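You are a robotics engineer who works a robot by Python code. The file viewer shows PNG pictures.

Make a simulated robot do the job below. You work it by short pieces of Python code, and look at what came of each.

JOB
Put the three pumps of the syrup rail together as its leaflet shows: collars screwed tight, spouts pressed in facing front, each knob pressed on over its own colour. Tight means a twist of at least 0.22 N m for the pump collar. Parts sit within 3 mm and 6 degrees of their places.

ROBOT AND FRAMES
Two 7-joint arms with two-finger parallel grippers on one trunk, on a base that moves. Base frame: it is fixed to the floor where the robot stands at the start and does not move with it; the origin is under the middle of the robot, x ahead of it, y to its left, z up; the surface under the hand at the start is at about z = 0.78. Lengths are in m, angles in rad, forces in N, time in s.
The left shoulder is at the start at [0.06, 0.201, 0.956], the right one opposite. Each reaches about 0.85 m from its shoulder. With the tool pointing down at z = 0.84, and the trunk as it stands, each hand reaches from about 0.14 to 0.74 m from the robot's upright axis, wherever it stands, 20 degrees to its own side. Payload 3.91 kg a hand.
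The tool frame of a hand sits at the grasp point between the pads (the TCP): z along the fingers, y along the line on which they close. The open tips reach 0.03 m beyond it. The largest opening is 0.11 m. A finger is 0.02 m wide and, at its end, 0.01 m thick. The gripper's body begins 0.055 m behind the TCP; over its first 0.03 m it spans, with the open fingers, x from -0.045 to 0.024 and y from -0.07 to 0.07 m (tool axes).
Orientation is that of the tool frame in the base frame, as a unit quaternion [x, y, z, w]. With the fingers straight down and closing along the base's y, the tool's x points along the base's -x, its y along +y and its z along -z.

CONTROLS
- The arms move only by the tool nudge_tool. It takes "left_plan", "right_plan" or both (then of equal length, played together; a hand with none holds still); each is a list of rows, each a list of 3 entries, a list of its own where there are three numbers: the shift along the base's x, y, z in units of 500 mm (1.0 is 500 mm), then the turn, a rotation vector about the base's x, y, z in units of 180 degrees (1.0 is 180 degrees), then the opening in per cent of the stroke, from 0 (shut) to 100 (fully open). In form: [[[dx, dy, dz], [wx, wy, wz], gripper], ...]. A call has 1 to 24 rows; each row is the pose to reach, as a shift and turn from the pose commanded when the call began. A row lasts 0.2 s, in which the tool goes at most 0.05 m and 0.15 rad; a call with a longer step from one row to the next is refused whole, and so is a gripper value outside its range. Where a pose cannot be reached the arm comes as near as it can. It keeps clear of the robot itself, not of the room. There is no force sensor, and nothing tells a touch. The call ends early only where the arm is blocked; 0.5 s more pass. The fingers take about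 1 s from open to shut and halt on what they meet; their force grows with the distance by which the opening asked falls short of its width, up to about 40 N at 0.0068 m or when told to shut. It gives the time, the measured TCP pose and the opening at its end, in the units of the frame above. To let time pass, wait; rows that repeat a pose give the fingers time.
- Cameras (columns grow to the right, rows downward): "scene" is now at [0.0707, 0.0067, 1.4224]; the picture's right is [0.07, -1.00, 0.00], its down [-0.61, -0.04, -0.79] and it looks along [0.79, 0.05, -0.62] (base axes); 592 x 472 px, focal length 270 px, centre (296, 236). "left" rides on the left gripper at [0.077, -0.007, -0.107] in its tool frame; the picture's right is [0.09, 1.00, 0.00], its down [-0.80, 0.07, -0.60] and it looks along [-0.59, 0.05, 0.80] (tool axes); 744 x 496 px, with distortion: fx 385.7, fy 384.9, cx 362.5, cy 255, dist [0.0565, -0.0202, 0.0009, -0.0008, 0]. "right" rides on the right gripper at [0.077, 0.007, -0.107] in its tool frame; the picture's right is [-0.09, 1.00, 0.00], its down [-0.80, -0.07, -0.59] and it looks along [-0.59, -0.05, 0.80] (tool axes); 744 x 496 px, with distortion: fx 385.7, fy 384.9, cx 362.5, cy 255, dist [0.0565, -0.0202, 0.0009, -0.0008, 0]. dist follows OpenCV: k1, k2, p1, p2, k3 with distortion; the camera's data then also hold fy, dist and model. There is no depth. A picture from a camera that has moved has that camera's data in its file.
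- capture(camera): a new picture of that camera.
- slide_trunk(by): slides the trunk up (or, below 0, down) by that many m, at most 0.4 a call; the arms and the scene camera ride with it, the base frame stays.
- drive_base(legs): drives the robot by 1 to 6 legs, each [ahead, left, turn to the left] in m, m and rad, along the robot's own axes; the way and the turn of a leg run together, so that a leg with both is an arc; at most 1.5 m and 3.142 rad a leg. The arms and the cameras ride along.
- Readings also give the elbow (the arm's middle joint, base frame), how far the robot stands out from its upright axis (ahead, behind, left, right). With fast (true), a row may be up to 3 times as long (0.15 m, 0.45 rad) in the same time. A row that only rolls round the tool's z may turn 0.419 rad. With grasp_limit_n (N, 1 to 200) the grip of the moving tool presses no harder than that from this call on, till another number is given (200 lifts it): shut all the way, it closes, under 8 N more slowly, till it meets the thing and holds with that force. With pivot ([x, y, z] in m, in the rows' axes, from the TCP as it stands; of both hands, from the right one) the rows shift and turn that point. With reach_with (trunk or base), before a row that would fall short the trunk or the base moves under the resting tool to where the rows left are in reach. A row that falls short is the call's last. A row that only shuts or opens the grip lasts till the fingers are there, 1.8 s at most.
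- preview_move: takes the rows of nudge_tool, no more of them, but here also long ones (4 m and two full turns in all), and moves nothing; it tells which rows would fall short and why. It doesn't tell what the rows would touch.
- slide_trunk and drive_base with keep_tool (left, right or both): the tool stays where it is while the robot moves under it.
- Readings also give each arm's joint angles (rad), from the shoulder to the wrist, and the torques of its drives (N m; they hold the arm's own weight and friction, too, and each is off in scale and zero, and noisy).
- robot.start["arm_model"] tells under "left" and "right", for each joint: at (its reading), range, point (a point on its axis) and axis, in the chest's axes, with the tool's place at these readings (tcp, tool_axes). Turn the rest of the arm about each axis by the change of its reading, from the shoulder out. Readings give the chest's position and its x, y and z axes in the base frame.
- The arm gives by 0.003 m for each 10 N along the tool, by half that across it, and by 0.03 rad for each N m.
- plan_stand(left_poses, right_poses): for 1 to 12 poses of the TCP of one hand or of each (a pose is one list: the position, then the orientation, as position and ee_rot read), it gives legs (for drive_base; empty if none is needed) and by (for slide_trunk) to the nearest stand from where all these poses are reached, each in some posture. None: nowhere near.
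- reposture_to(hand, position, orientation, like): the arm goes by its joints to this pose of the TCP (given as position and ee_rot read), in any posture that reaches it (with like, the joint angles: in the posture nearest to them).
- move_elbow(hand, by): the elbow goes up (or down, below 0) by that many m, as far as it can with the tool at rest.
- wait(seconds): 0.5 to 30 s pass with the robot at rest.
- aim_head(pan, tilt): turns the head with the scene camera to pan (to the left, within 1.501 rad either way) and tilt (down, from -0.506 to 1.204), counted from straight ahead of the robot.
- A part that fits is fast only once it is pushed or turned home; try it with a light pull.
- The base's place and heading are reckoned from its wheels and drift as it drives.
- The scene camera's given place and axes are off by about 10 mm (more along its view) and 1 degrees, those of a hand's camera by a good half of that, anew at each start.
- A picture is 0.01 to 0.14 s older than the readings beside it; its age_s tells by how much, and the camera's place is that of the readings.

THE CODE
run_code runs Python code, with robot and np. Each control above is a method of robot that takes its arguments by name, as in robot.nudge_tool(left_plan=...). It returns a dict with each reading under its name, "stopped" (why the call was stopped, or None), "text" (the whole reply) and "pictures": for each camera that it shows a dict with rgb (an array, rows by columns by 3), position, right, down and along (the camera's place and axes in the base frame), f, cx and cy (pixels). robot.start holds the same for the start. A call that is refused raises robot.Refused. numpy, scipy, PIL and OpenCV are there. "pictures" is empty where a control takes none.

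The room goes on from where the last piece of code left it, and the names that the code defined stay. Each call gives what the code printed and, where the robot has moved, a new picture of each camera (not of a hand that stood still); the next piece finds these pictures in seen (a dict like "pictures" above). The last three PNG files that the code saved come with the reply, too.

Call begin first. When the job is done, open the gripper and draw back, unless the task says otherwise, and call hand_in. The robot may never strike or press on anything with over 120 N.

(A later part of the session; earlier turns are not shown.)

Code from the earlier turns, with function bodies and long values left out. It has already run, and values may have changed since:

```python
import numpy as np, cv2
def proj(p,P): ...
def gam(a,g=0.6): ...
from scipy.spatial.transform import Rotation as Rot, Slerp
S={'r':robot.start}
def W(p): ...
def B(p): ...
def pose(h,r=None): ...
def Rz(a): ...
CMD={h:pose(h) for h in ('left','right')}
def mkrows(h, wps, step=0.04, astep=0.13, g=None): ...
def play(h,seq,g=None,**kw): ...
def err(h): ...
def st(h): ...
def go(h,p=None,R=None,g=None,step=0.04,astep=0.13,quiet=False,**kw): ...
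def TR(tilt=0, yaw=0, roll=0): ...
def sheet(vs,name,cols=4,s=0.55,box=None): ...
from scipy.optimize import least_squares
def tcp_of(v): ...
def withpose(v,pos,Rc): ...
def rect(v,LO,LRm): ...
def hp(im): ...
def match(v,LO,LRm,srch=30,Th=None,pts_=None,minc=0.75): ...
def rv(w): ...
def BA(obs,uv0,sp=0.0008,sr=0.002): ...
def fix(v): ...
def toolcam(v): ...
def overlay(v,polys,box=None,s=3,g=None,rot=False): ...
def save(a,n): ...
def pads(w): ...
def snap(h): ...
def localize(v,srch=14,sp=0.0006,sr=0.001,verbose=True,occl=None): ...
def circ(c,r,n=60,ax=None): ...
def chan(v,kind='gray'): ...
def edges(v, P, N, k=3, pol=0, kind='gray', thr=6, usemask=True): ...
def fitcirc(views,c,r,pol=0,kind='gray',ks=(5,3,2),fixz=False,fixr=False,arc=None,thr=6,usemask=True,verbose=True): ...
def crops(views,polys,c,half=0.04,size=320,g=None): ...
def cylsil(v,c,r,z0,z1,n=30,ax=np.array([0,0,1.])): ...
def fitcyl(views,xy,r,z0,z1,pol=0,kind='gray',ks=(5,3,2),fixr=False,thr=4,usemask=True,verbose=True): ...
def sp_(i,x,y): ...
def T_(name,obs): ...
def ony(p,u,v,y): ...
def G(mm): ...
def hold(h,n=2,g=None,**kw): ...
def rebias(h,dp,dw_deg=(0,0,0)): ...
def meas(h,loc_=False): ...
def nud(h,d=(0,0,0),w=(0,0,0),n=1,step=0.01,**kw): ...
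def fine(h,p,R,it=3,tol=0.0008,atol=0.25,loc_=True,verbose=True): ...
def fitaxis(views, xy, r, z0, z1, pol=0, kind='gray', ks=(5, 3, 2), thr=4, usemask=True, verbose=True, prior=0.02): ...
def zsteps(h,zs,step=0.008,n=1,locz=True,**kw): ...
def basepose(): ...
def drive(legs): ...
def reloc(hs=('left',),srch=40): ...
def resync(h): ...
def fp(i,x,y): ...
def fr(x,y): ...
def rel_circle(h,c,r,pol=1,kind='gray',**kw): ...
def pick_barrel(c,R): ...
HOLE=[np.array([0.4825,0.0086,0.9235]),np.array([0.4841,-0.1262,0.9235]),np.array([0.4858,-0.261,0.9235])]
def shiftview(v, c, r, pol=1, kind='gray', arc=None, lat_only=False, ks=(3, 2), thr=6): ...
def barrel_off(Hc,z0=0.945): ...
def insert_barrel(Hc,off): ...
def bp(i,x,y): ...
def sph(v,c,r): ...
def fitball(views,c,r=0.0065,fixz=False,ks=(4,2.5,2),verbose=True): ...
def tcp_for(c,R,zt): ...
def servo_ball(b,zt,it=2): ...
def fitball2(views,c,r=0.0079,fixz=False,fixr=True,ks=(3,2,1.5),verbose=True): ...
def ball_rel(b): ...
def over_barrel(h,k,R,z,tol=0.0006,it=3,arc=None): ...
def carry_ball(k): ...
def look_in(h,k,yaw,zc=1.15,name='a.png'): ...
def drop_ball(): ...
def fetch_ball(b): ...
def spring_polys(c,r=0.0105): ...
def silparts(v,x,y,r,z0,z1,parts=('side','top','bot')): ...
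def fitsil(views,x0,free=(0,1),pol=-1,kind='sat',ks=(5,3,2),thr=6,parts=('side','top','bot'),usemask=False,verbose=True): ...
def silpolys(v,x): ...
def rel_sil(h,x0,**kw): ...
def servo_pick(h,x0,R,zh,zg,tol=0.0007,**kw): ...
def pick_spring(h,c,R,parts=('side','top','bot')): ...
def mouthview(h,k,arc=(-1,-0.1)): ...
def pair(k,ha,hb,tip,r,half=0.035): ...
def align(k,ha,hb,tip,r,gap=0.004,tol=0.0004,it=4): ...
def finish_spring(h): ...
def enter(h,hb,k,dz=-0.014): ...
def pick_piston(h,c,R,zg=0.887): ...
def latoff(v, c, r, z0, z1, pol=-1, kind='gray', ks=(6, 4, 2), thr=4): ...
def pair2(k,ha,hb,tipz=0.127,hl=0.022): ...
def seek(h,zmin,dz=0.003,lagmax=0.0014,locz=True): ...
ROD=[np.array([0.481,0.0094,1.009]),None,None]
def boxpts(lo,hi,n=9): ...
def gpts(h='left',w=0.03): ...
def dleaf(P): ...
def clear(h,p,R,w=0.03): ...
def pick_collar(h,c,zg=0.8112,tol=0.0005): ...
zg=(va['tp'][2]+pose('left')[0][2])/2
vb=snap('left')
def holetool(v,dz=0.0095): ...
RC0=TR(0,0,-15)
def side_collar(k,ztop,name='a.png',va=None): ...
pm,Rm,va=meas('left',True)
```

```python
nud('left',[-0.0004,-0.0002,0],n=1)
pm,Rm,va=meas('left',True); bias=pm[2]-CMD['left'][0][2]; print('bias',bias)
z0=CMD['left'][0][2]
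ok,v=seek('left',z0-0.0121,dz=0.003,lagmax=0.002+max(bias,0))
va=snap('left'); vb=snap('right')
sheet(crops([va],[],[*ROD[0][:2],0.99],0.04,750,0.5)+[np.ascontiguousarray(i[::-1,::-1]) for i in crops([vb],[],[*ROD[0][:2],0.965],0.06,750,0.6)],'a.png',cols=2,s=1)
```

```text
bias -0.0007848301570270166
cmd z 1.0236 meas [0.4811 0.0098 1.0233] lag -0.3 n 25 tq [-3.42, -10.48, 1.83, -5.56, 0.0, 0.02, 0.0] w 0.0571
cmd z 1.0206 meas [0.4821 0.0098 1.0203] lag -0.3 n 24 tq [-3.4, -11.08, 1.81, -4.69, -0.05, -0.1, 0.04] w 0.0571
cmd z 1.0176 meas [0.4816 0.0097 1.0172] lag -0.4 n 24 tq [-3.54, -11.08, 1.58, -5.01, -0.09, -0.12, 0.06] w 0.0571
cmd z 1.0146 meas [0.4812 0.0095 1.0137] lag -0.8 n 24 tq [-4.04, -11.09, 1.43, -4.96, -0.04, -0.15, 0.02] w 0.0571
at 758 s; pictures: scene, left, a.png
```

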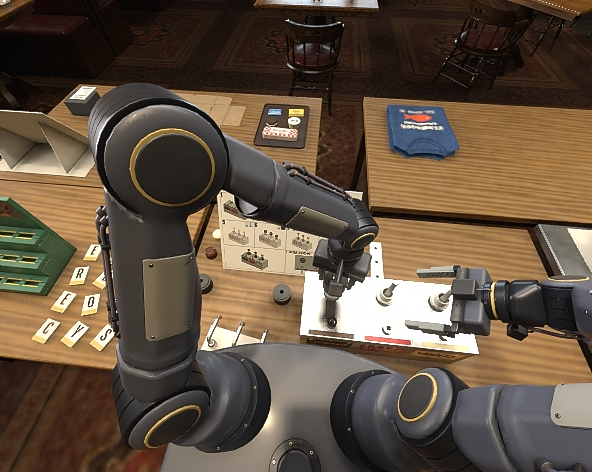

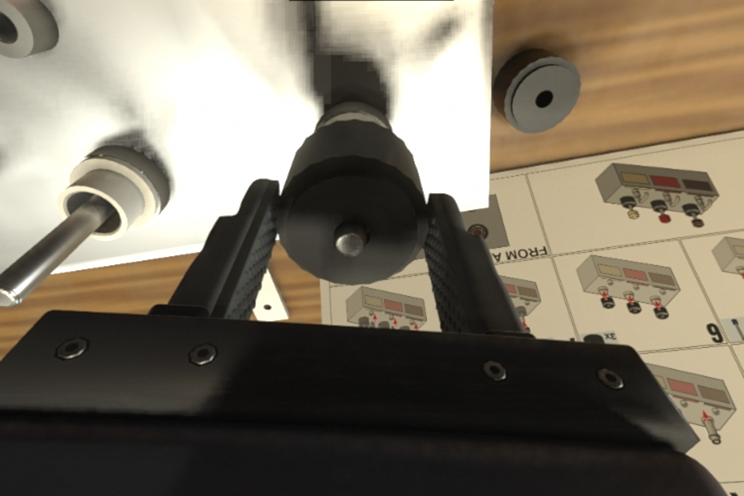

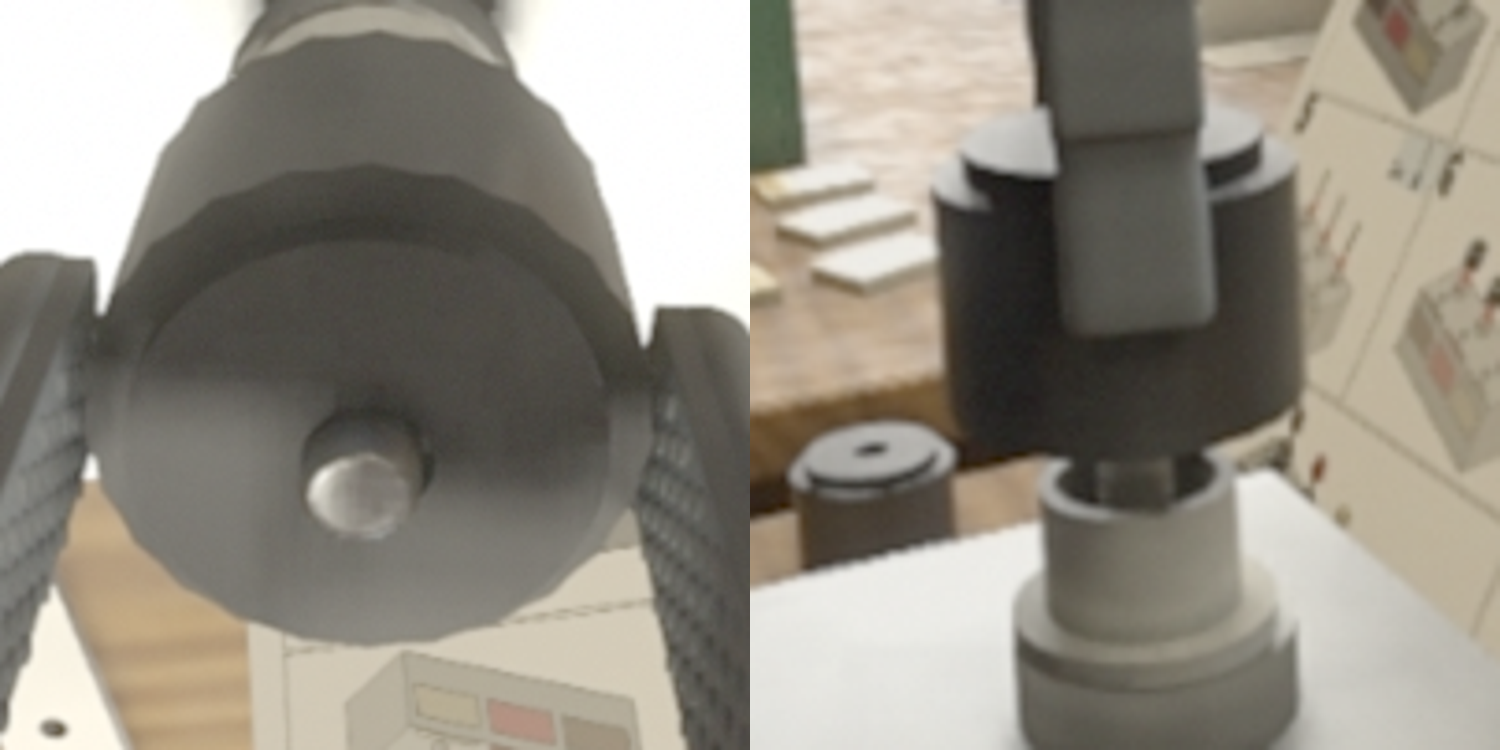

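```python
nud('left',[0.0003,-0.0006,0],n=0)
ok,v=seek('left',0.987,dz=0.009,lagmax=0.002)
def ring_check(k,name='a.png'):
    pm,Rm,va=meas('left',True); vb=localize(snap('right'),verbose=False); zb=pm[2]-TB
    s1,c1,r1,n1=latoff(vb,HOLE[k][:2],0.0285,zb+0.003,zb+0.02,1,'gray',ks=(7,4,2))
    try:
        s2,c2,r2,n2=latoff(vb,HOLE[k][:2],0.023,0.913,0.921,1,'gray',ks=(4,3,2))
    except Exception as e: c2,r2,n2=np.array(HOLE[k][:2]),0.023,None
    print('tcp',pm.round(4),'vs hole',((pm[:2]-HOLE[k][:2])*1000).round(1),'n',va.get('n',0),'tilt',np.degrees(Rm[:2,2]).round(2))
    print('side: collar-ring lateral %.2f mm along'%((c1-c2)@s1*1000),s1.round(2),'dia',round(r1*2000,1),round(r2*2000,1),n1,n2,'ring vs model %.2f'%((c2-HOLE[k][:2])@s1*1000))
    sheet(crops([va],[],[*ROD[k][:2],0.97],0.045,750,0.5)+[np.ascontiguousarray(i[::-1,::-1]) for i in crops([vb],[P for P,N in cylsil(vb,[*c1,0],r1,zb,zb+0.035)]+[P for P,N in cylsil(vb,[*c2,0],r2,0.9115,0.9235)]+[circ([*c1,zb],r1)],[*ROD[k][:2],0.945],0.05,750,0.6)],name,cols=2,s=1)
    return (c1-c2)@s1,s1,pm,Rm
TB=0.0515
l,s,pm,Rm=ring_check(0)
```

```text
cmd z 1.0056 meas [0.4813 0.0094 1.0051] lag -0.5 n 23 tq [-3.68, -10.98, 1.52, -4.89, -0.04, -0.1, 0.03] w 0.0571
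cmd z 0.9966 meas [0.4809 0.0093 0.9959] lag -0.7 n 21 tq [-3.71, -11.46, 1.77, -4.73, -0.09, -0.11, 0.04] w 0.0571
cmd z 0.9876 meas [0.4814 0.0085 0.9871] lag -0.5 n 17 tq [-3.86, -11.11, 1.78, -5.11, -0.07, -0.06, 0.04] w 0.0571
tcp [0.4814 0.0085 0.9871] vs hole [-1.1 -0.1] n 17 tilt [0.12 0.03]
side: collar-ring lateral 1.03 mm along [-0.94  0.33] dia 56.6 45.7 [29, 30] [30, 30] ring vs model -0.05
at 761 s; pictures: scene, left, a.png
```

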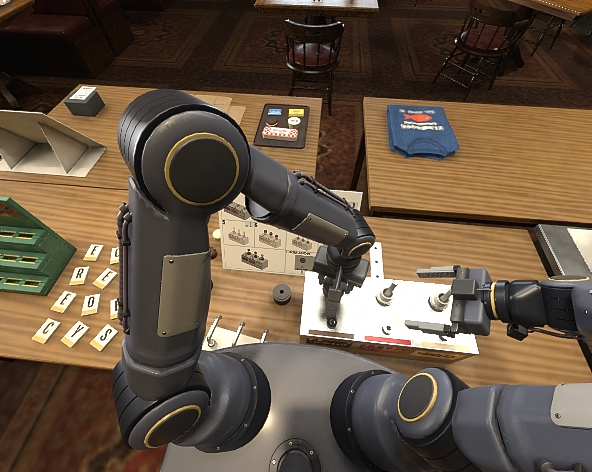

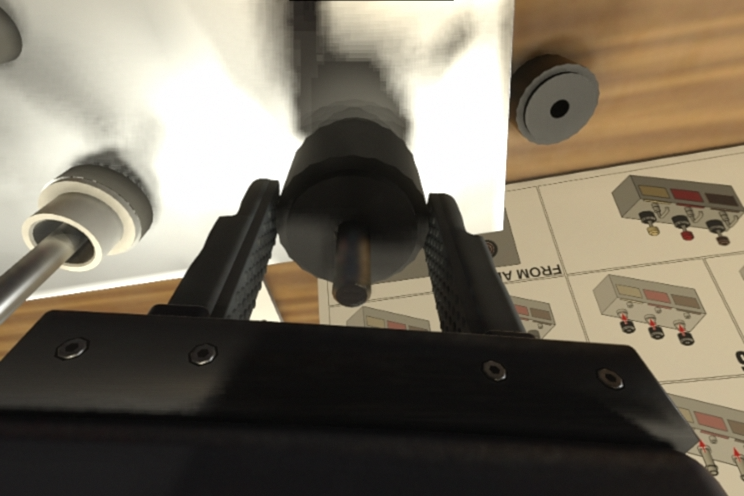

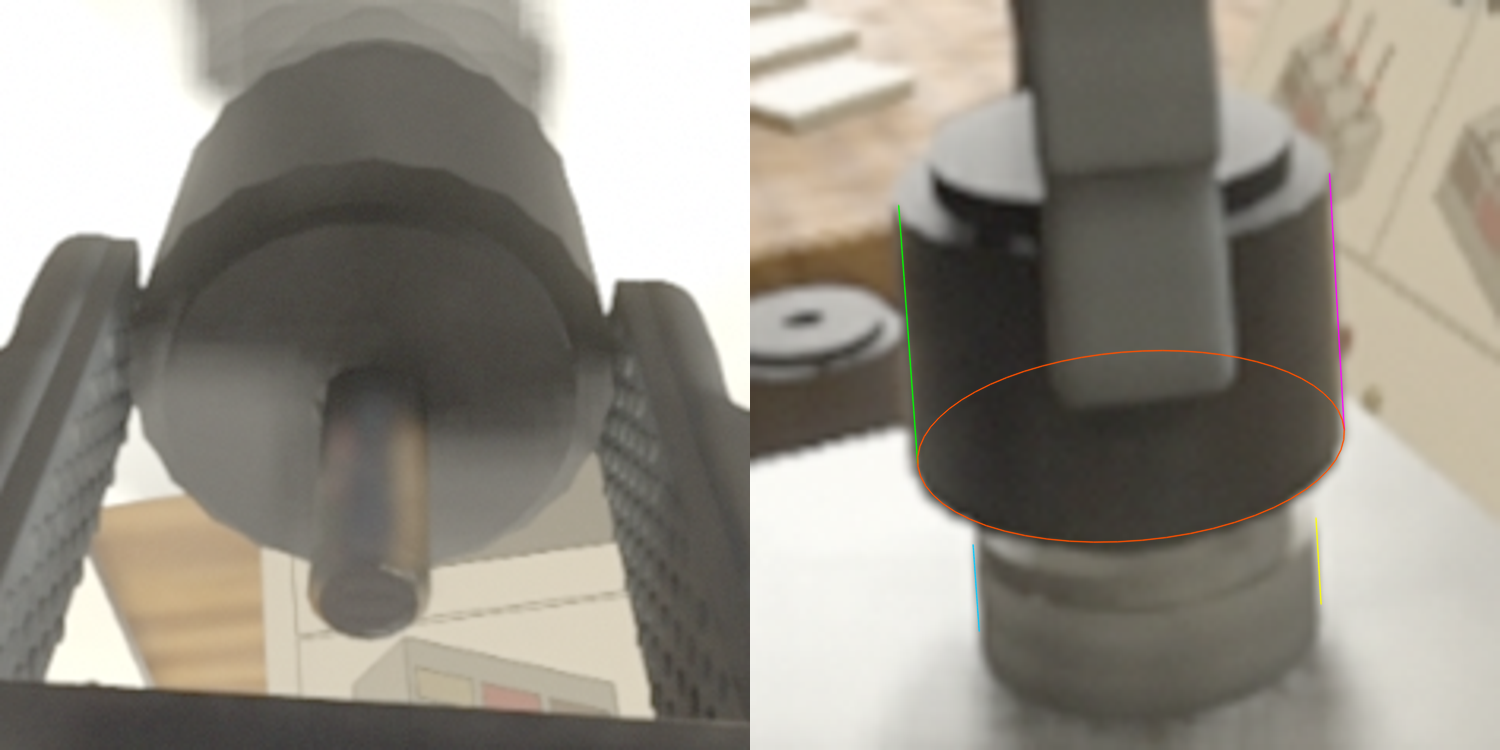

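```python
nud('left',[0.001,-0.0001,-0.005],step=0.003,n=1)
ok,v=seek('left',0.9625,dz=0.002,lagmax=0.001)
print(ok)
l,s,pm,Rm=ring_check(0)
```

```text
cmd z 0.9806 meas [0.4832 0.008  0.9796] lag -1.0 n 16 tq [-3.82, -11.76, 1.63, -4.6, -0.03, -0.12, -0.01] w 0.0571
cmd z 0.9786 meas [0.483  0.0084 0.9776] lag -1.0 n 16 tq [-3.75, -11.68, 1.61, -4.5, -0.03, -0.07, 0.01] w 0.0571
cmd z 0.9766 meas [0.4825 0.0083 0.9761] lag -0.5 n 16 tq [-3.78, -11.72, 1.69, -4.45, -0.05, -0.06, 0.04] w 0.0571
cmd z 0.9746 meas [0.4826 0.008  0.9738] lag -0.8 n 15 tq [-3.68, -11.7, 1.6, -4.52, -0.04, -0.11, 0.05] w 0.0571
cmd z 0.9726 meas [0.4824 0.008  0.9727] lag 0.2 n 15 tq [-4.26, -10.57, 2.08, -3.67, 0.16, -0.03, 0.08] w 0.0571
cmd z 0.9706 meas [0.4824 0.008  0.9727] lag 2.1 n 15 tq [-3.64, -9.54, 1.78, -3.44, 0.06, -0.23, 0.0] w 0.0571
True
tcp [0.4824 0.008  0.9727] vs hole [-0.1 -0.6] n 15 tilt [0.24 0.  ]
side: collar-ring lateral -0.01 mm along [-0.94  0.33] dia 57.1 55.4 [30, 30] [25, 26] ring vs model 0.02
at 765 s; pictures: scene, left, a.png
```

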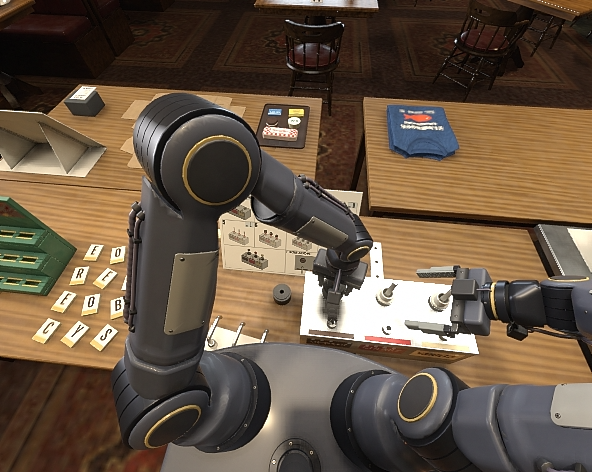

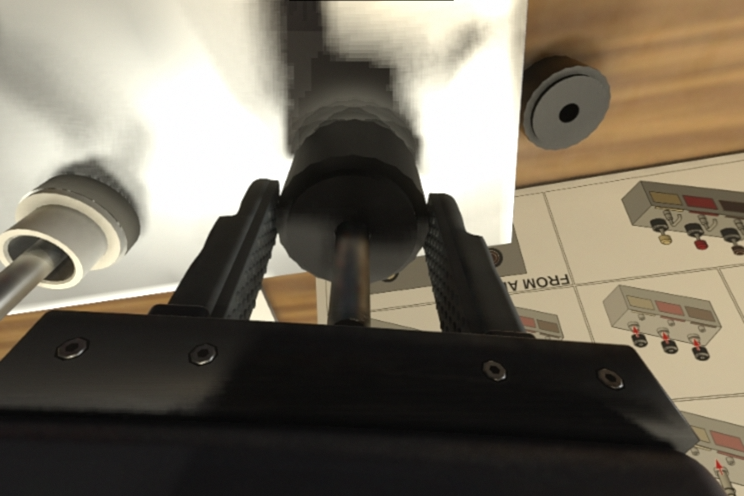

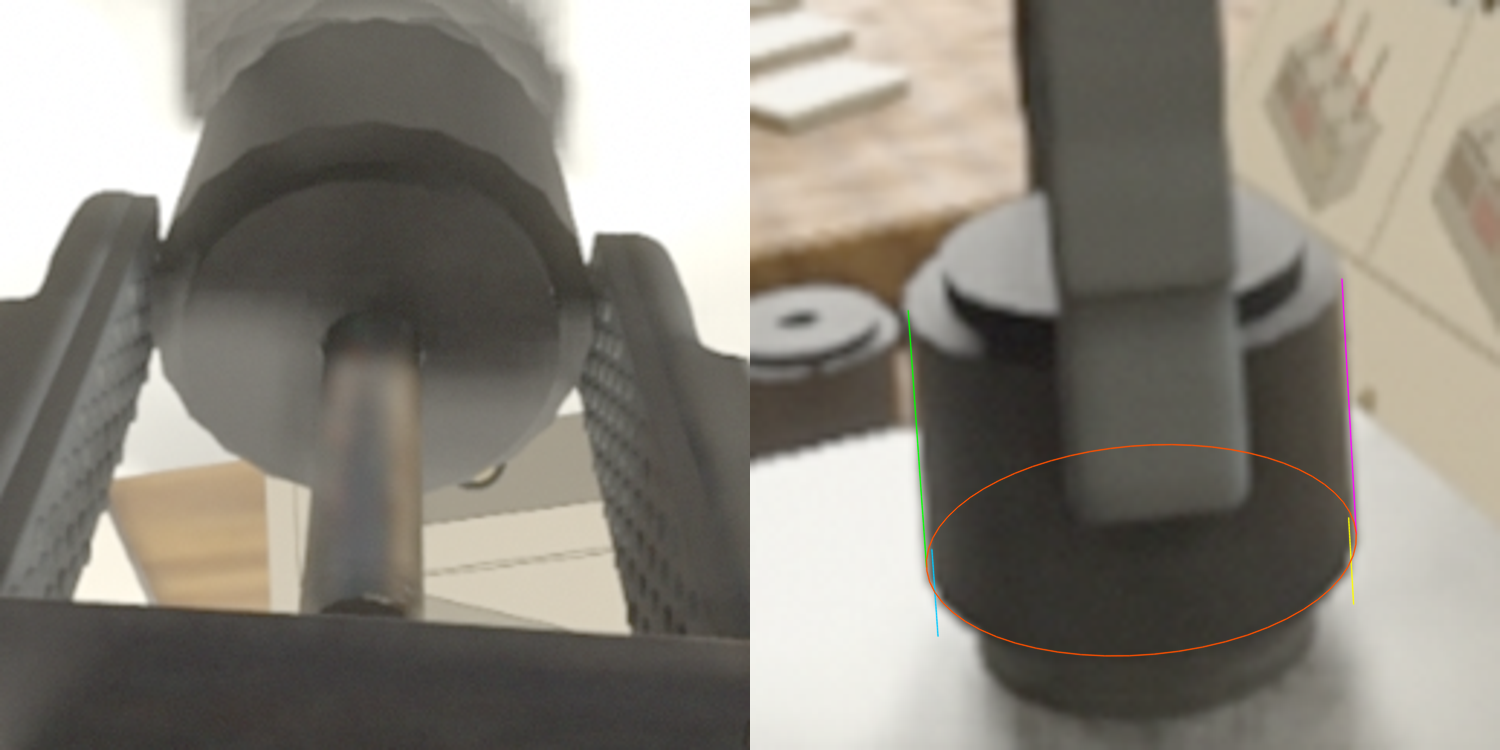

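```python
def collar_z(k,zguess,vb=None,loc=True):
    vb=vb or snap('right')
    if loc: vb=localize(vb,verbose=False)
    d=np.array(HOLE[k][:2])-vb['position'][:2]; a0=np.arctan2(d[1],d[0])+np.pi
    a=a0+np.linspace(-1.2,1.2,60); N=np.stack([np.cos(a),np.sin(a),0*a],1); x=np.array([0.,zguess]); s=np.array([-np.sin(a0),np.cos(a0),0])
    P=lambda y: np.array([*HOLE[k][:2],y[1]])+y[0]*s+0.0285*N
    for kk in (5,3,2):
        i,px,n=edges(vb,P(x),N,kk,1,'gray',3,False)
        x=least_squares(lambda y:((proj(vb,P(y)[i])[0]-px)*n).sum(1),x,loss='cauchy',f_scale=0.4,x_scale=0.001).x
    return x[1],x[0],len(i),vb,P(x)
def turn(h,deg,dz=0.0,astep=0.13,n=1,**kw):
    seq=mkrows(h,[(CMD[h][0]+[0,0,dz],Rz(deg)@CMD[h][1])],step=0.004,astep=astep); seq+=[seq[-1]]*n
    return play(h,seq,**kw)
ANG={'a':0.0}; CZ={}
def rep(k,tag=''):
    z,lat,n,vb,P=collar_z(k,CZ[k]); CZ[k]=z; p,R=pose('left'); r=S['r']; e,w=err('left')
    print(tag,'ang %.0f'%ANG['a'],'collar z %.4f lat %.1f n %d'%(z,lat*1000,n),'tcp',p.round(4),'err',(e*1000).round(1),np.degrees(w).round(1),'j7 %.2f'%r['left_joint angles'][6],'tq',r['left_joint torques'],'w',r['left_grip_width'])
    return vb,P
CZ[0]=0.9212
nud('left',[0,0.0004,0.0006],n=1); rep(0)
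for i in range(3):
    turn('left',-30); ANG['a']+=30; vb,P=rep(0)
    if abs(S['r']['left_joint torques'][6])>0.25: break
va=snap('left')
sheet(crops([va],[],[*ROD[0][:2],0.96],0.045,750,0.5)+[np.ascontiguousarray(i[::-1,::-1]) for i in crops([vb],[P],[*ROD[0][:2],0.94],0.05,750,0.6)],'a.png',cols=2,s=1)
```

```text
ang 0 collar z 0.9203 lat -0.0 n 36 tcp [0.4832 0.008  0.9735] err [ 1.6 -0.1  2.3] [-0.2 -0.4  0.1] j7 0.85 tq [-3.49, -10.67, 1.95, -3.56, 0.11, -0.16, -0.02] w 0.0571
 ang 30 collar z 0.9201 lat 0.0 n 34 tcp [0.4833 0.0082 0.9733] err [1.7 0.  2.1] [-0.2 -0.2 -0. ] j7 0.43 tq [-3.09, -10.04, 1.78, -3.19, -0.15, 0.29, -0.03] w 0.0571
 ang 60 collar z 0.9198 lat 0.0 n 29 tcp [0.4835 0.0083 0.973 ] err [1.9 0.2 1.8] [-0.5 -0.1  0.3] j7 0.02 tq [-2.7, -10.15, 2.03, -3.02, -0.14, 0.5, -0.08] w 0.0571
 ang 90 collar z 0.9195 lat 0.0 n 32 tcp [0.4832 0.0087 0.9717] err [1.7 0.5 0.5] [-0.4  0.2  0.2] j7 -0.43 tq [-2.91, -10.45, 2.71, -2.93, -0.02, 0.43, -0.08] w 0.0571
at 769 s; pictures: scene, left, a.png
```

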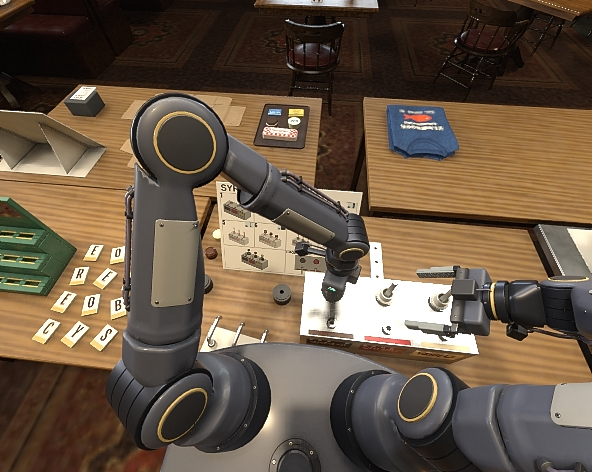

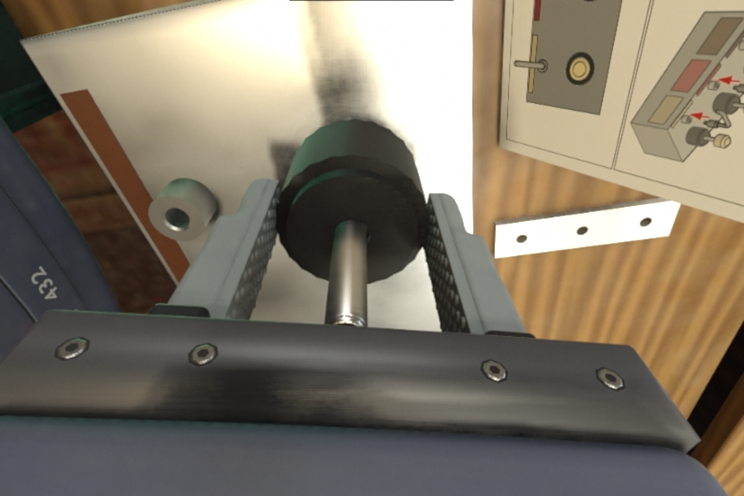

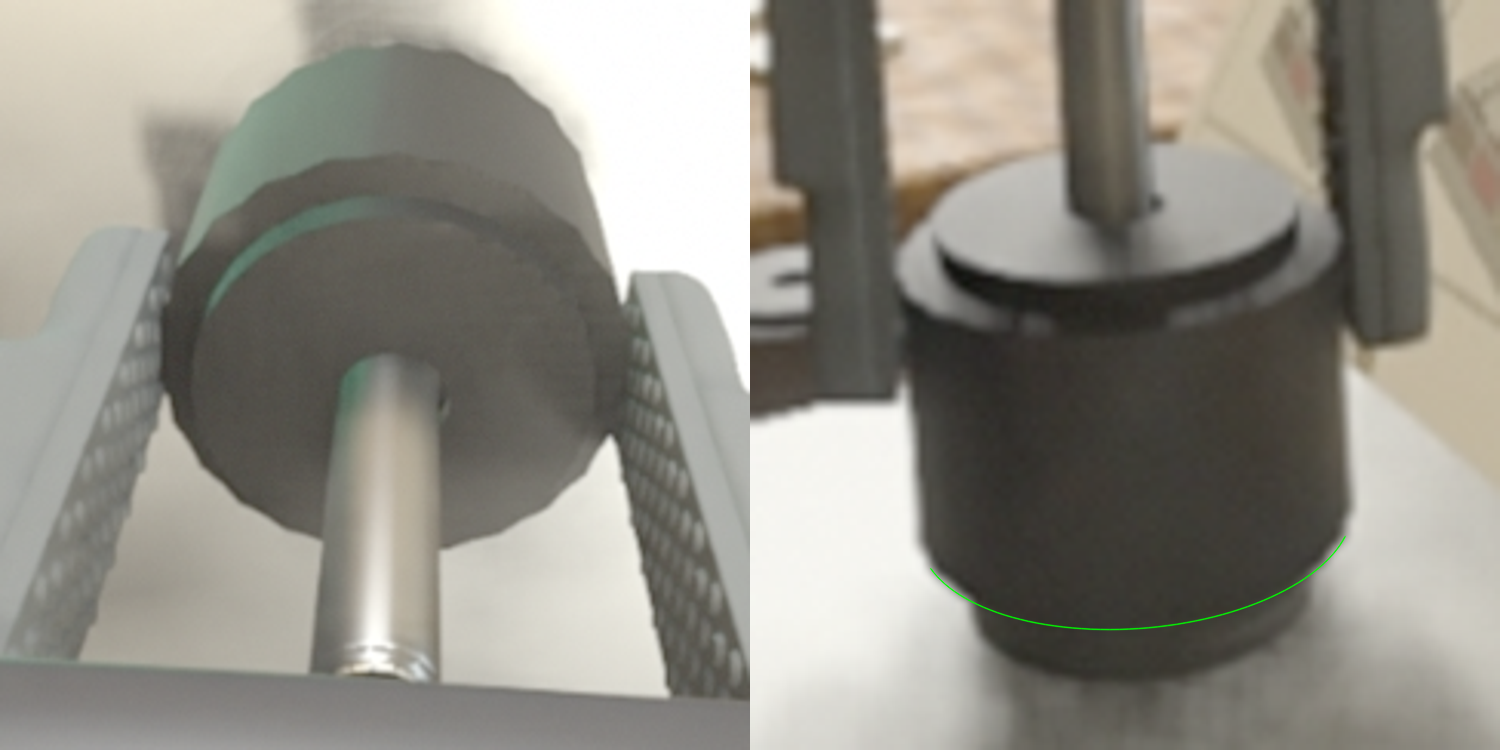

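```python
hold('left',2,grasp_limit_n=7); rep(0)
def stroke(k,maxn=12,stepdeg=30,jmin=-2.25,tqstop=0.2):
    for i in range(maxn):
        if S['r']['left_joint angles'][6]<jmin: return 'range'
        z0=CZ[k]; turn('left',-stepdeg,-0.0032*stepdeg/360); ANG['a']+=stepdeg; vb,P=rep(k)
        if abs(S['r']['left_joint torques'][6])>tqstop: return 'torque'
    return 'count'
print(stroke(0))
va=snap('left'); z,lat,n,vb,P=collar_z(0,CZ[0])
sheet(crops([va],[],[*ROD[0][:2],0.96],0.045,750,0.5)+[np.ascontiguousarray(i[::-1,::-1]) for i in crops([vb],[P],[*ROD[0][:2],0.94],0.05,750,0.6)],'a.png',cols=2,s=1); st('left')
```

```text
ang 90 collar z 0.9196 lat 0.0 n 30 tcp [0.4832 0.0087 0.9717] err [1.7 0.5 0.5] [-0.4  0.2  0.2] j7 -0.43 tq [-3.55, -10.66, 2.5, -2.73, 0.06, 0.29, 0.0] w 0.0575
 ang 120 collar z 0.9193 lat 0.0 n 30 tcp [0.4834 0.0085 0.9714] err [1.8 0.4 0.5] [-0.2  0.5 -0.2] j7 -0.89 tq [-3.4, -10.5, 3.12, -2.42, 0.0, 0.51, -0.07] w 0.0573
 ang 150 collar z 0.9191 lat 0.0 n 31 tcp [0.4835 0.0083 0.9712] err [1.9 0.2 0.5] [-0.   0.4  0.3] j7 -1.35 tq [-3.65, -11.33, 3.45, -2.87, 0.12, 0.63, -0.07] w 0.0573
 ang 180 collar z 0.9188 lat 0.0 n 30 tcp [0.4823 0.0086 0.9706] err [0.7 0.5 0.2] [0.  0.  0.2] j7 -1.81 tq [-3.89, -10.12, 3.82, -1.03, 0.41, 0.44, -0.06] w 0.0573
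 ang 210 collar z 0.9185 lat 0.0 n 30 tcp [0.4821 0.0086 0.9704] err [0.5 0.4 0.3] [0.2 0.1 0.5] j7 -2.30 tq [-4.5, -10.92, 4.43, -0.68, 0.5, 0.16, -0.06] w 0.0573
range
left p [0.4821 0.0086 0.9704] err mm [0.5 0.4 0.3] deg [0.2 0.1 0.5] w 0.0573 q [-0.194, 1.014, 0.75, 1.918, -1.084, 1.049, -2.297] tq [-4.5, -10.92, 4.43, -0.68, 0.5, 0.16, -0.06]
at 775 s; pictures: scene, left, a.png
```

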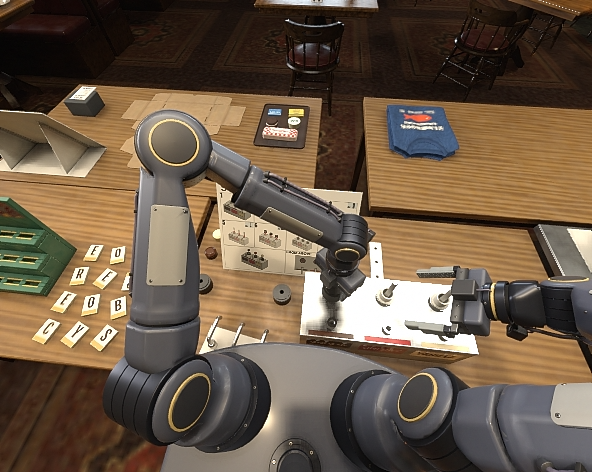

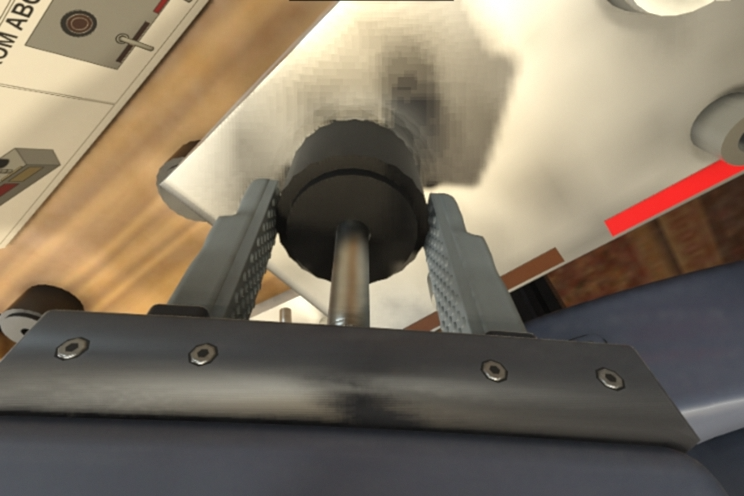

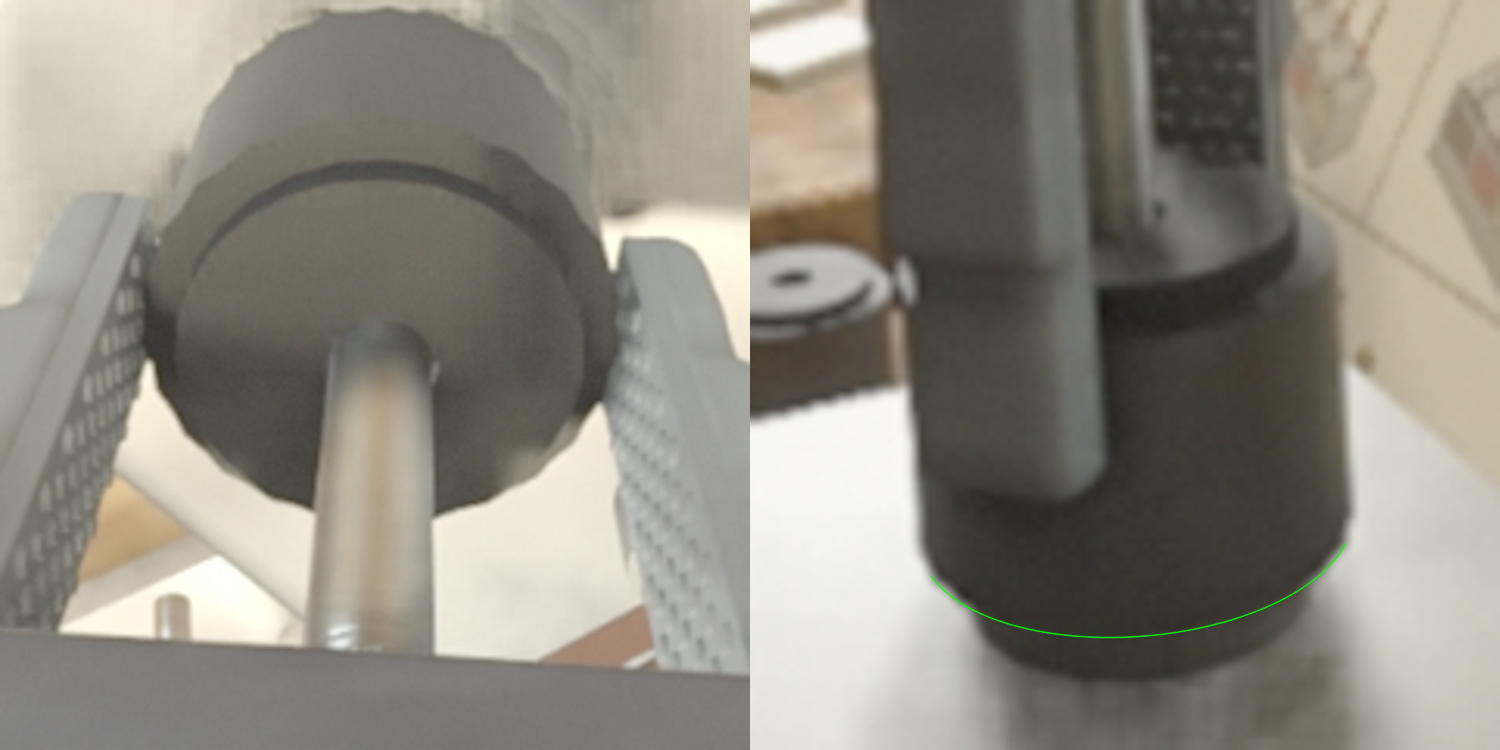

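```python
def collar_rel(k,h='left',showit=False):
    v=snap(h); p,R=pose(h); dz=(p[2]-v['tp'][2])/2; v['position']=v['position']+[0,0,dz]; v['tp']=v['tp']+[0,0,dz]
    x=fitsil([v],[v['tp'][0],v['tp'][1],0.0285,CZ[k]+0.0005,CZ[k]+0.0372],pol=1,kind='gray',ks=(7,4,2),verbose=False)
    d=np.array([x[0]-v['tp'][0],x[1]-v['tp'][1],CZ[k]+TB-v['tp'][2]]); print('   collar rel mm',(d*1000).round(1))
    if showit: save(overlay(v,silpolys(v,x),(190,60,530,340),3.5,0.6),'b.png')
    return d
def regrip(k,back=270,F=7,close=True):
    hold('left',2,g=G(72)); turn('left',back,0,astep=0.3,n=2)
    for i in range(3):
        d=collar_rel(k,showit=True)
        if np.abs(d[:2]).max()<0.0007 and abs(d[2])<0.0012: break
        assert np.abs(d).max()<0.005
        if i<2: nud('left',0.7*d,n=2)
    if close: hold('left',1,g=G(62)); hold('left',4,g=0,grasp_limit_n=F); rep(k,'regrip')
regrip(0,close=False); st('left'); print(S['r']['left_elbow'] if 'left_elbow' in S['r'] else [k for k in S['r']])
```

```text
collar rel mm [ 0.6 -1.8 -0.2]
   collar rel mm [ 0.9 -0.8  0.1]
   collar rel mm [-0.1 -0.1 -0.5]
left p [0.4837 0.0074 0.9704] err mm [1.1 1.1 0.4] deg [ 0.4 -0.1 39.9] w 0.0728 q [0.126, 1.59, 1.379, 1.911, -1.574, 1.74, -3.014] tq [-4.95, -12.59, 6.05, -0.58, -0.06, -0.09, 0.05]
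[1.1642, -0.1028, 1.1251]
at 779 s; pictures: scene, left, b.png
```

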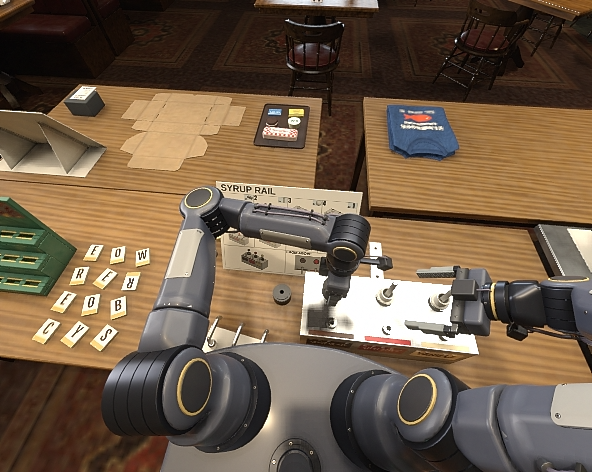

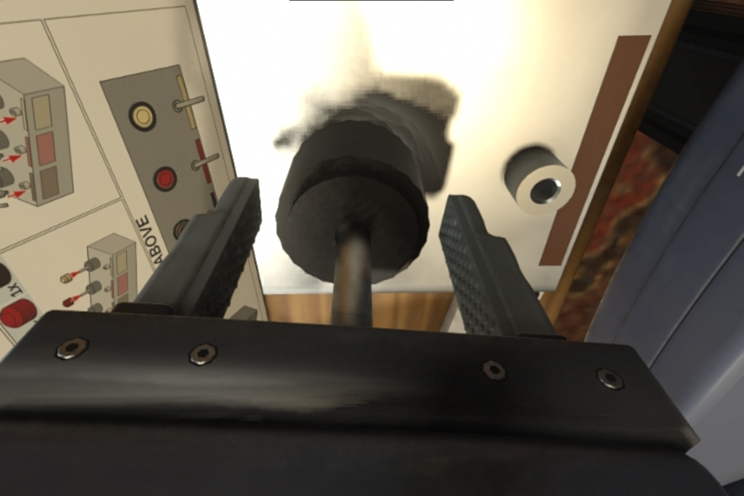

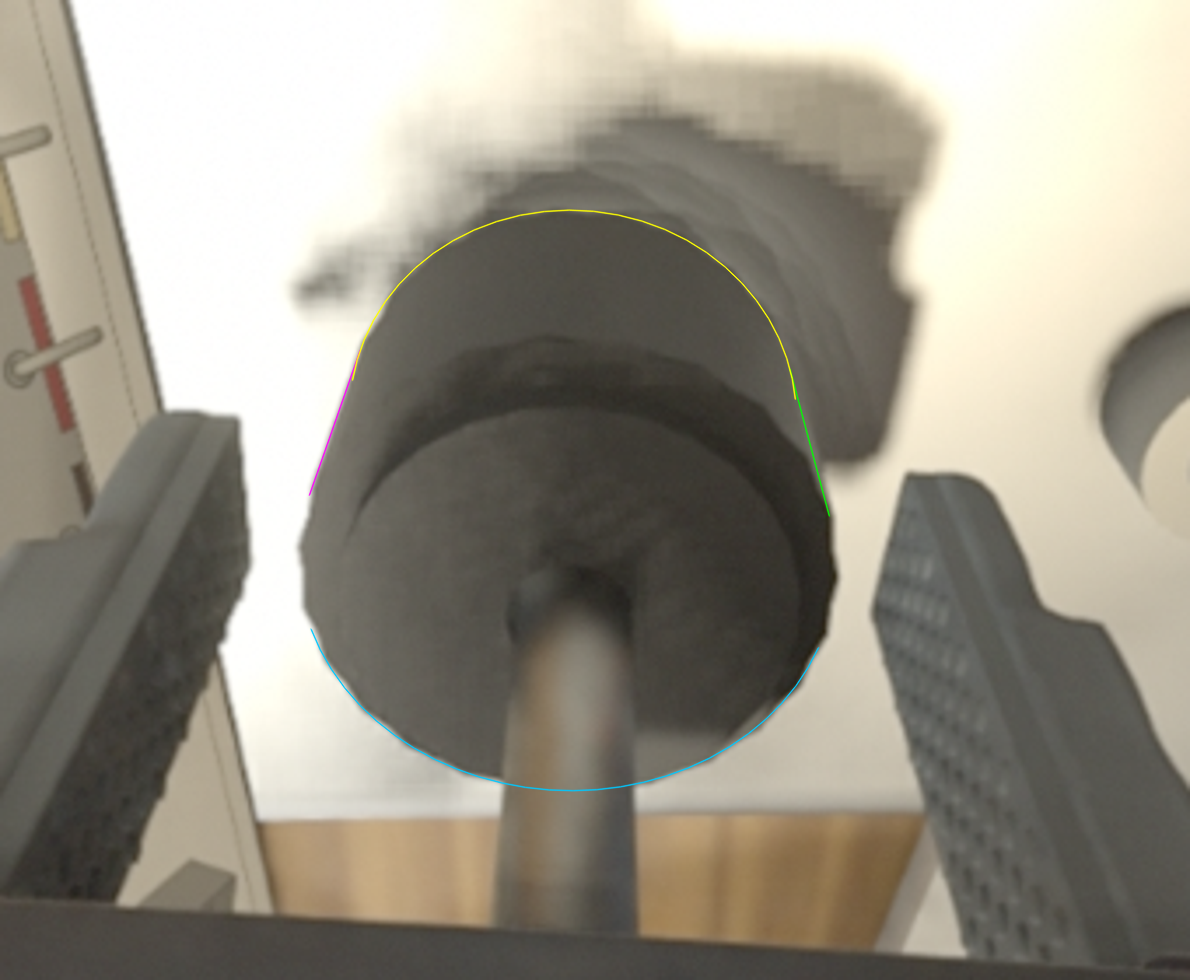

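```python
print('elbow',W(S['r']['left_elbow']).round(3))
rebias('left',[0,0,0],[0,0,39.9]); print(np.degrees(err('left')[1]).round(1))
def turn(h,deg,dz=0.0,astep=0.13,n=1,**kw):
    m=int(np.ceil(abs(deg)/120-1e-9))
    for j in range(m):
        seq=mkrows(h,[(CMD[h][0]+[0,0,dz/m],Rz(deg/m)@CMD[h][1])],step=0.004,astep=astep)
        if j==m-1: seq+=[seq[-1]]*n
        r=play(h,seq,**kw)
        e,w=err(h)
        if abs(np.degrees(w[2]))>5: print(r['text']); raise RuntimeError('roll fell short')
    return r
turn('left',60,astep=0.15); st('left'); print('elbow',W(S['r']['left_elbow']).round(3))
turn('left',120,astep=0.2); st('left'); print('elbow',W(S['r']['left_elbow']).round(3))
turn('left',120,astep=0.2); st('left'); print('elbow',W(S['r']['left_elbow']).round(3))
d=collar_rel(0,showit=True)
```

```text
elbow [0.548 0.305 1.125]
[0.4 0.  0. ]
left p [0.4828 0.0084 0.9696] err mm [ 0.2  2.1 -0.4] deg [0.3 0.3 0.4] w 0.0728 q [0.106, 1.504, 1.306, 1.911, -1.511, 1.641, -1.962] tq [-5.12, -12.7, 6.14, -0.7, 0.1, -0.1, -0.01]
elbow [0.547 0.314 1.156]
left p [0.4816 0.0061 0.9683] err mm [-1.  -0.2 -1.7] deg [-0.1  0.2  0.3] w 0.0728 q [0.094, 1.468, 1.271, 1.915, -1.492, 1.597, 0.129] tq [-4.91, -12.94, 6.61, -0.76, 0.06, 0.06, -0.04]
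elbow [0.548 0.31  1.164]
left p [0.4814 0.0067 0.9688] err mm [-1.2  0.4 -1.2] deg [ 0.2 -0.1  0.4] w 0.0728 q [0.075, 1.415, 1.222, 1.913, -1.456, 1.538, 2.222] tq [-5.46, -12.77, 5.86, -1.22, 0.08, 0.04, -0.02]
elbow [0.543 0.314 1.188]
   collar rel mm [-0.1  0.7  0.4]
at 786 s; pictures: scene, left, b.png
```

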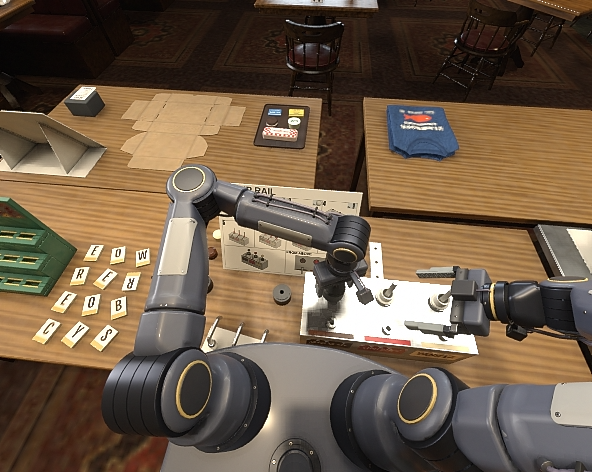

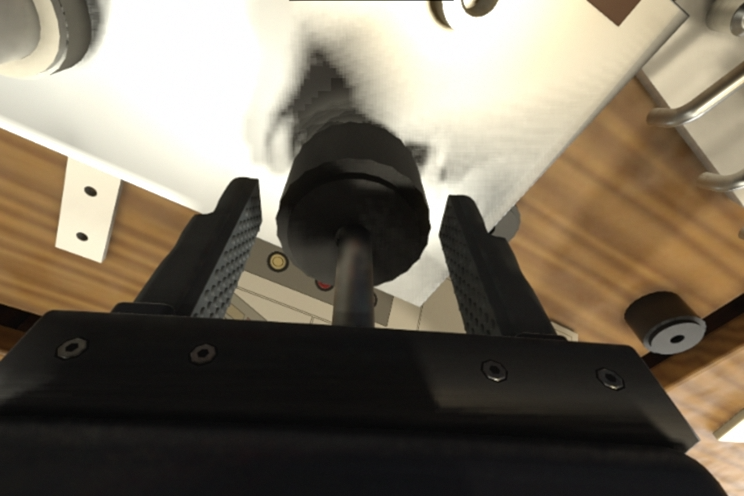

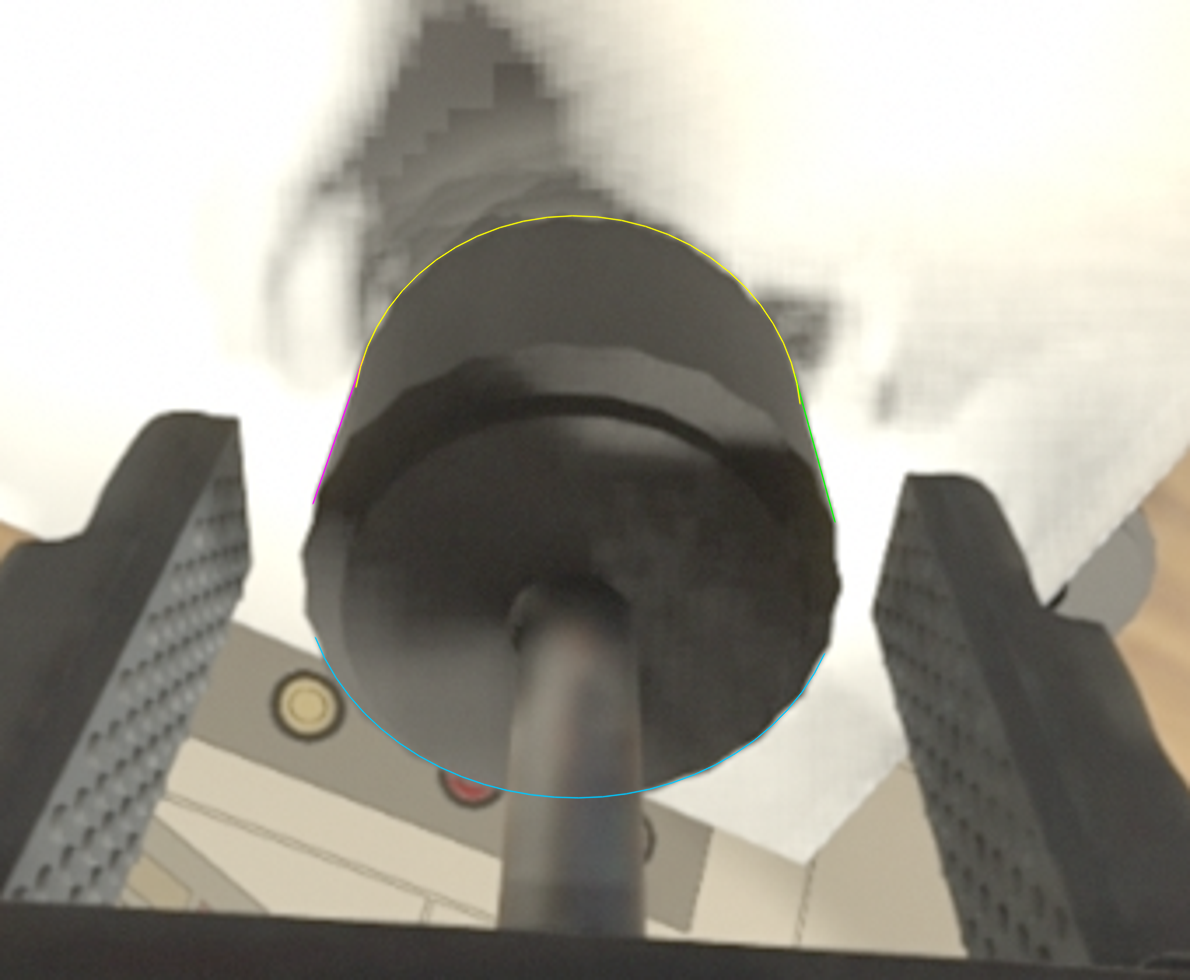

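```python
nud('left',[0,0.0005,0.0002],n=1)
hold('left',1,g=G(62)); hold('left',4,g=0,grasp_limit_n=7); rep(0,'regrip')
print(stroke(0,jmin=-1.9)); print('elbow',W(S['r']['left_elbow']).round(3))
va=snap('left'); z,lat,n,vb,P=collar_z(0,CZ[0])
sheet(crops([va],[],[*ROD[0][:2],0.96],0.045,750,0.5)+[np.ascontiguousarray(i[::-1,::-1]) for i in crops([vb],[P],[*ROD[0][:2],0.94],0.05,750,0.6)],'a.png',cols=2,s=1)
```

```text
regrip ang 210 collar z 0.9185 lat 0.0 n 30 tcp [0.4823 0.0079 0.9703] err [-0.3  1.1  0.1] [ 0.3 -0.3  0.2] j7 2.22 tq [-5.43, -12.29, 6.66, -1.3, 0.06, -0.48, 0.02] w 0.0554
 ang 240 collar z 0.9184 lat 0.1 n 29 tcp [0.4824 0.008  0.9701] err [-0.2  1.2  0.1] [ 0.  -0.4 -0.1] j7 1.69 tq [-4.48, -13.03, 5.6, -1.93, -0.4, 0.12, -0.03] w 0.0556
 ang 270 collar z 0.9182 lat 0.0 n 25 tcp [0.4825 0.0082 0.9698] err [-0.2  1.4  0.1] [-0.1 -0.1  0.2] j7 1.18 tq [-5.27, -13.19, 6.44, -1.18, 0.18, 0.05, -0.09] w 0.0556
 ang 300 collar z 0.9180 lat 0.1 n 26 tcp [0.4828 0.0079 0.9697] err [0.2 1.1 0.3] [-0.1  0.2 -0.1] j7 0.64 tq [-5.33, -13.02, 5.83, -2.09, -0.46, -0.11, 0.01] w 0.0549
 ang 330 collar z 0.9178 lat 0.0 n 24 tcp [0.4823 0.0076 0.9697] err [-0.4  0.7  0.5] [-0.1  0.4 -0.1] j7 0.12 tq [-4.25, -13.03, 5.78, -1.44, -0.64, 0.29, 0.01] w 0.0534
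 ang 360 collar z 0.9175 lat 0.0 n 26 tcp [0.4821 0.0076 0.9693] err [-0.5  0.8  0.4] [-0.3  0.3 -0.1] j7 -0.40 tq [-4.81, -13.42, 6.99, -2.05, -0.82, -0.4, -0.04] w 0.0534
 ang 390 collar z 0.9174 lat 0.1 n 26 tcp [0.4821 0.0076 0.9677] err [-0.5  0.8 -0.9] [-0.1  0.5 -0.1] j7 -0.93 tq [-4.69, -13.6, 7.19, -1.79, -0.92, -0.31, -0.02] w 0.0534
 ang 420 collar z 0.9171 lat 0.1 n 25 tcp [0.4823 0.0076 0.9674] err [-0.4  0.7 -1. ] [0.2 0.5 0.1] j7 -1.45 tq [-4.86, -11.86, 5.66, -0.57, 0.01, -0.01, -0.06] w 0.0534
 ang 450 collar z 0.9168 lat 0.0 n 27 tcp [0.4831 0.0076 0.9685] err [0.5 0.8 0.4] [0.4 0.3 0.2] j7 -1.97 tq [-5.7, -11.46, 5.9, -0.97, -0.04, -0.56, -0.05] w 0.0534
range
elbow [0.546 0.309 1.151]
at 801 s; pictures: scene, left, a.png
```

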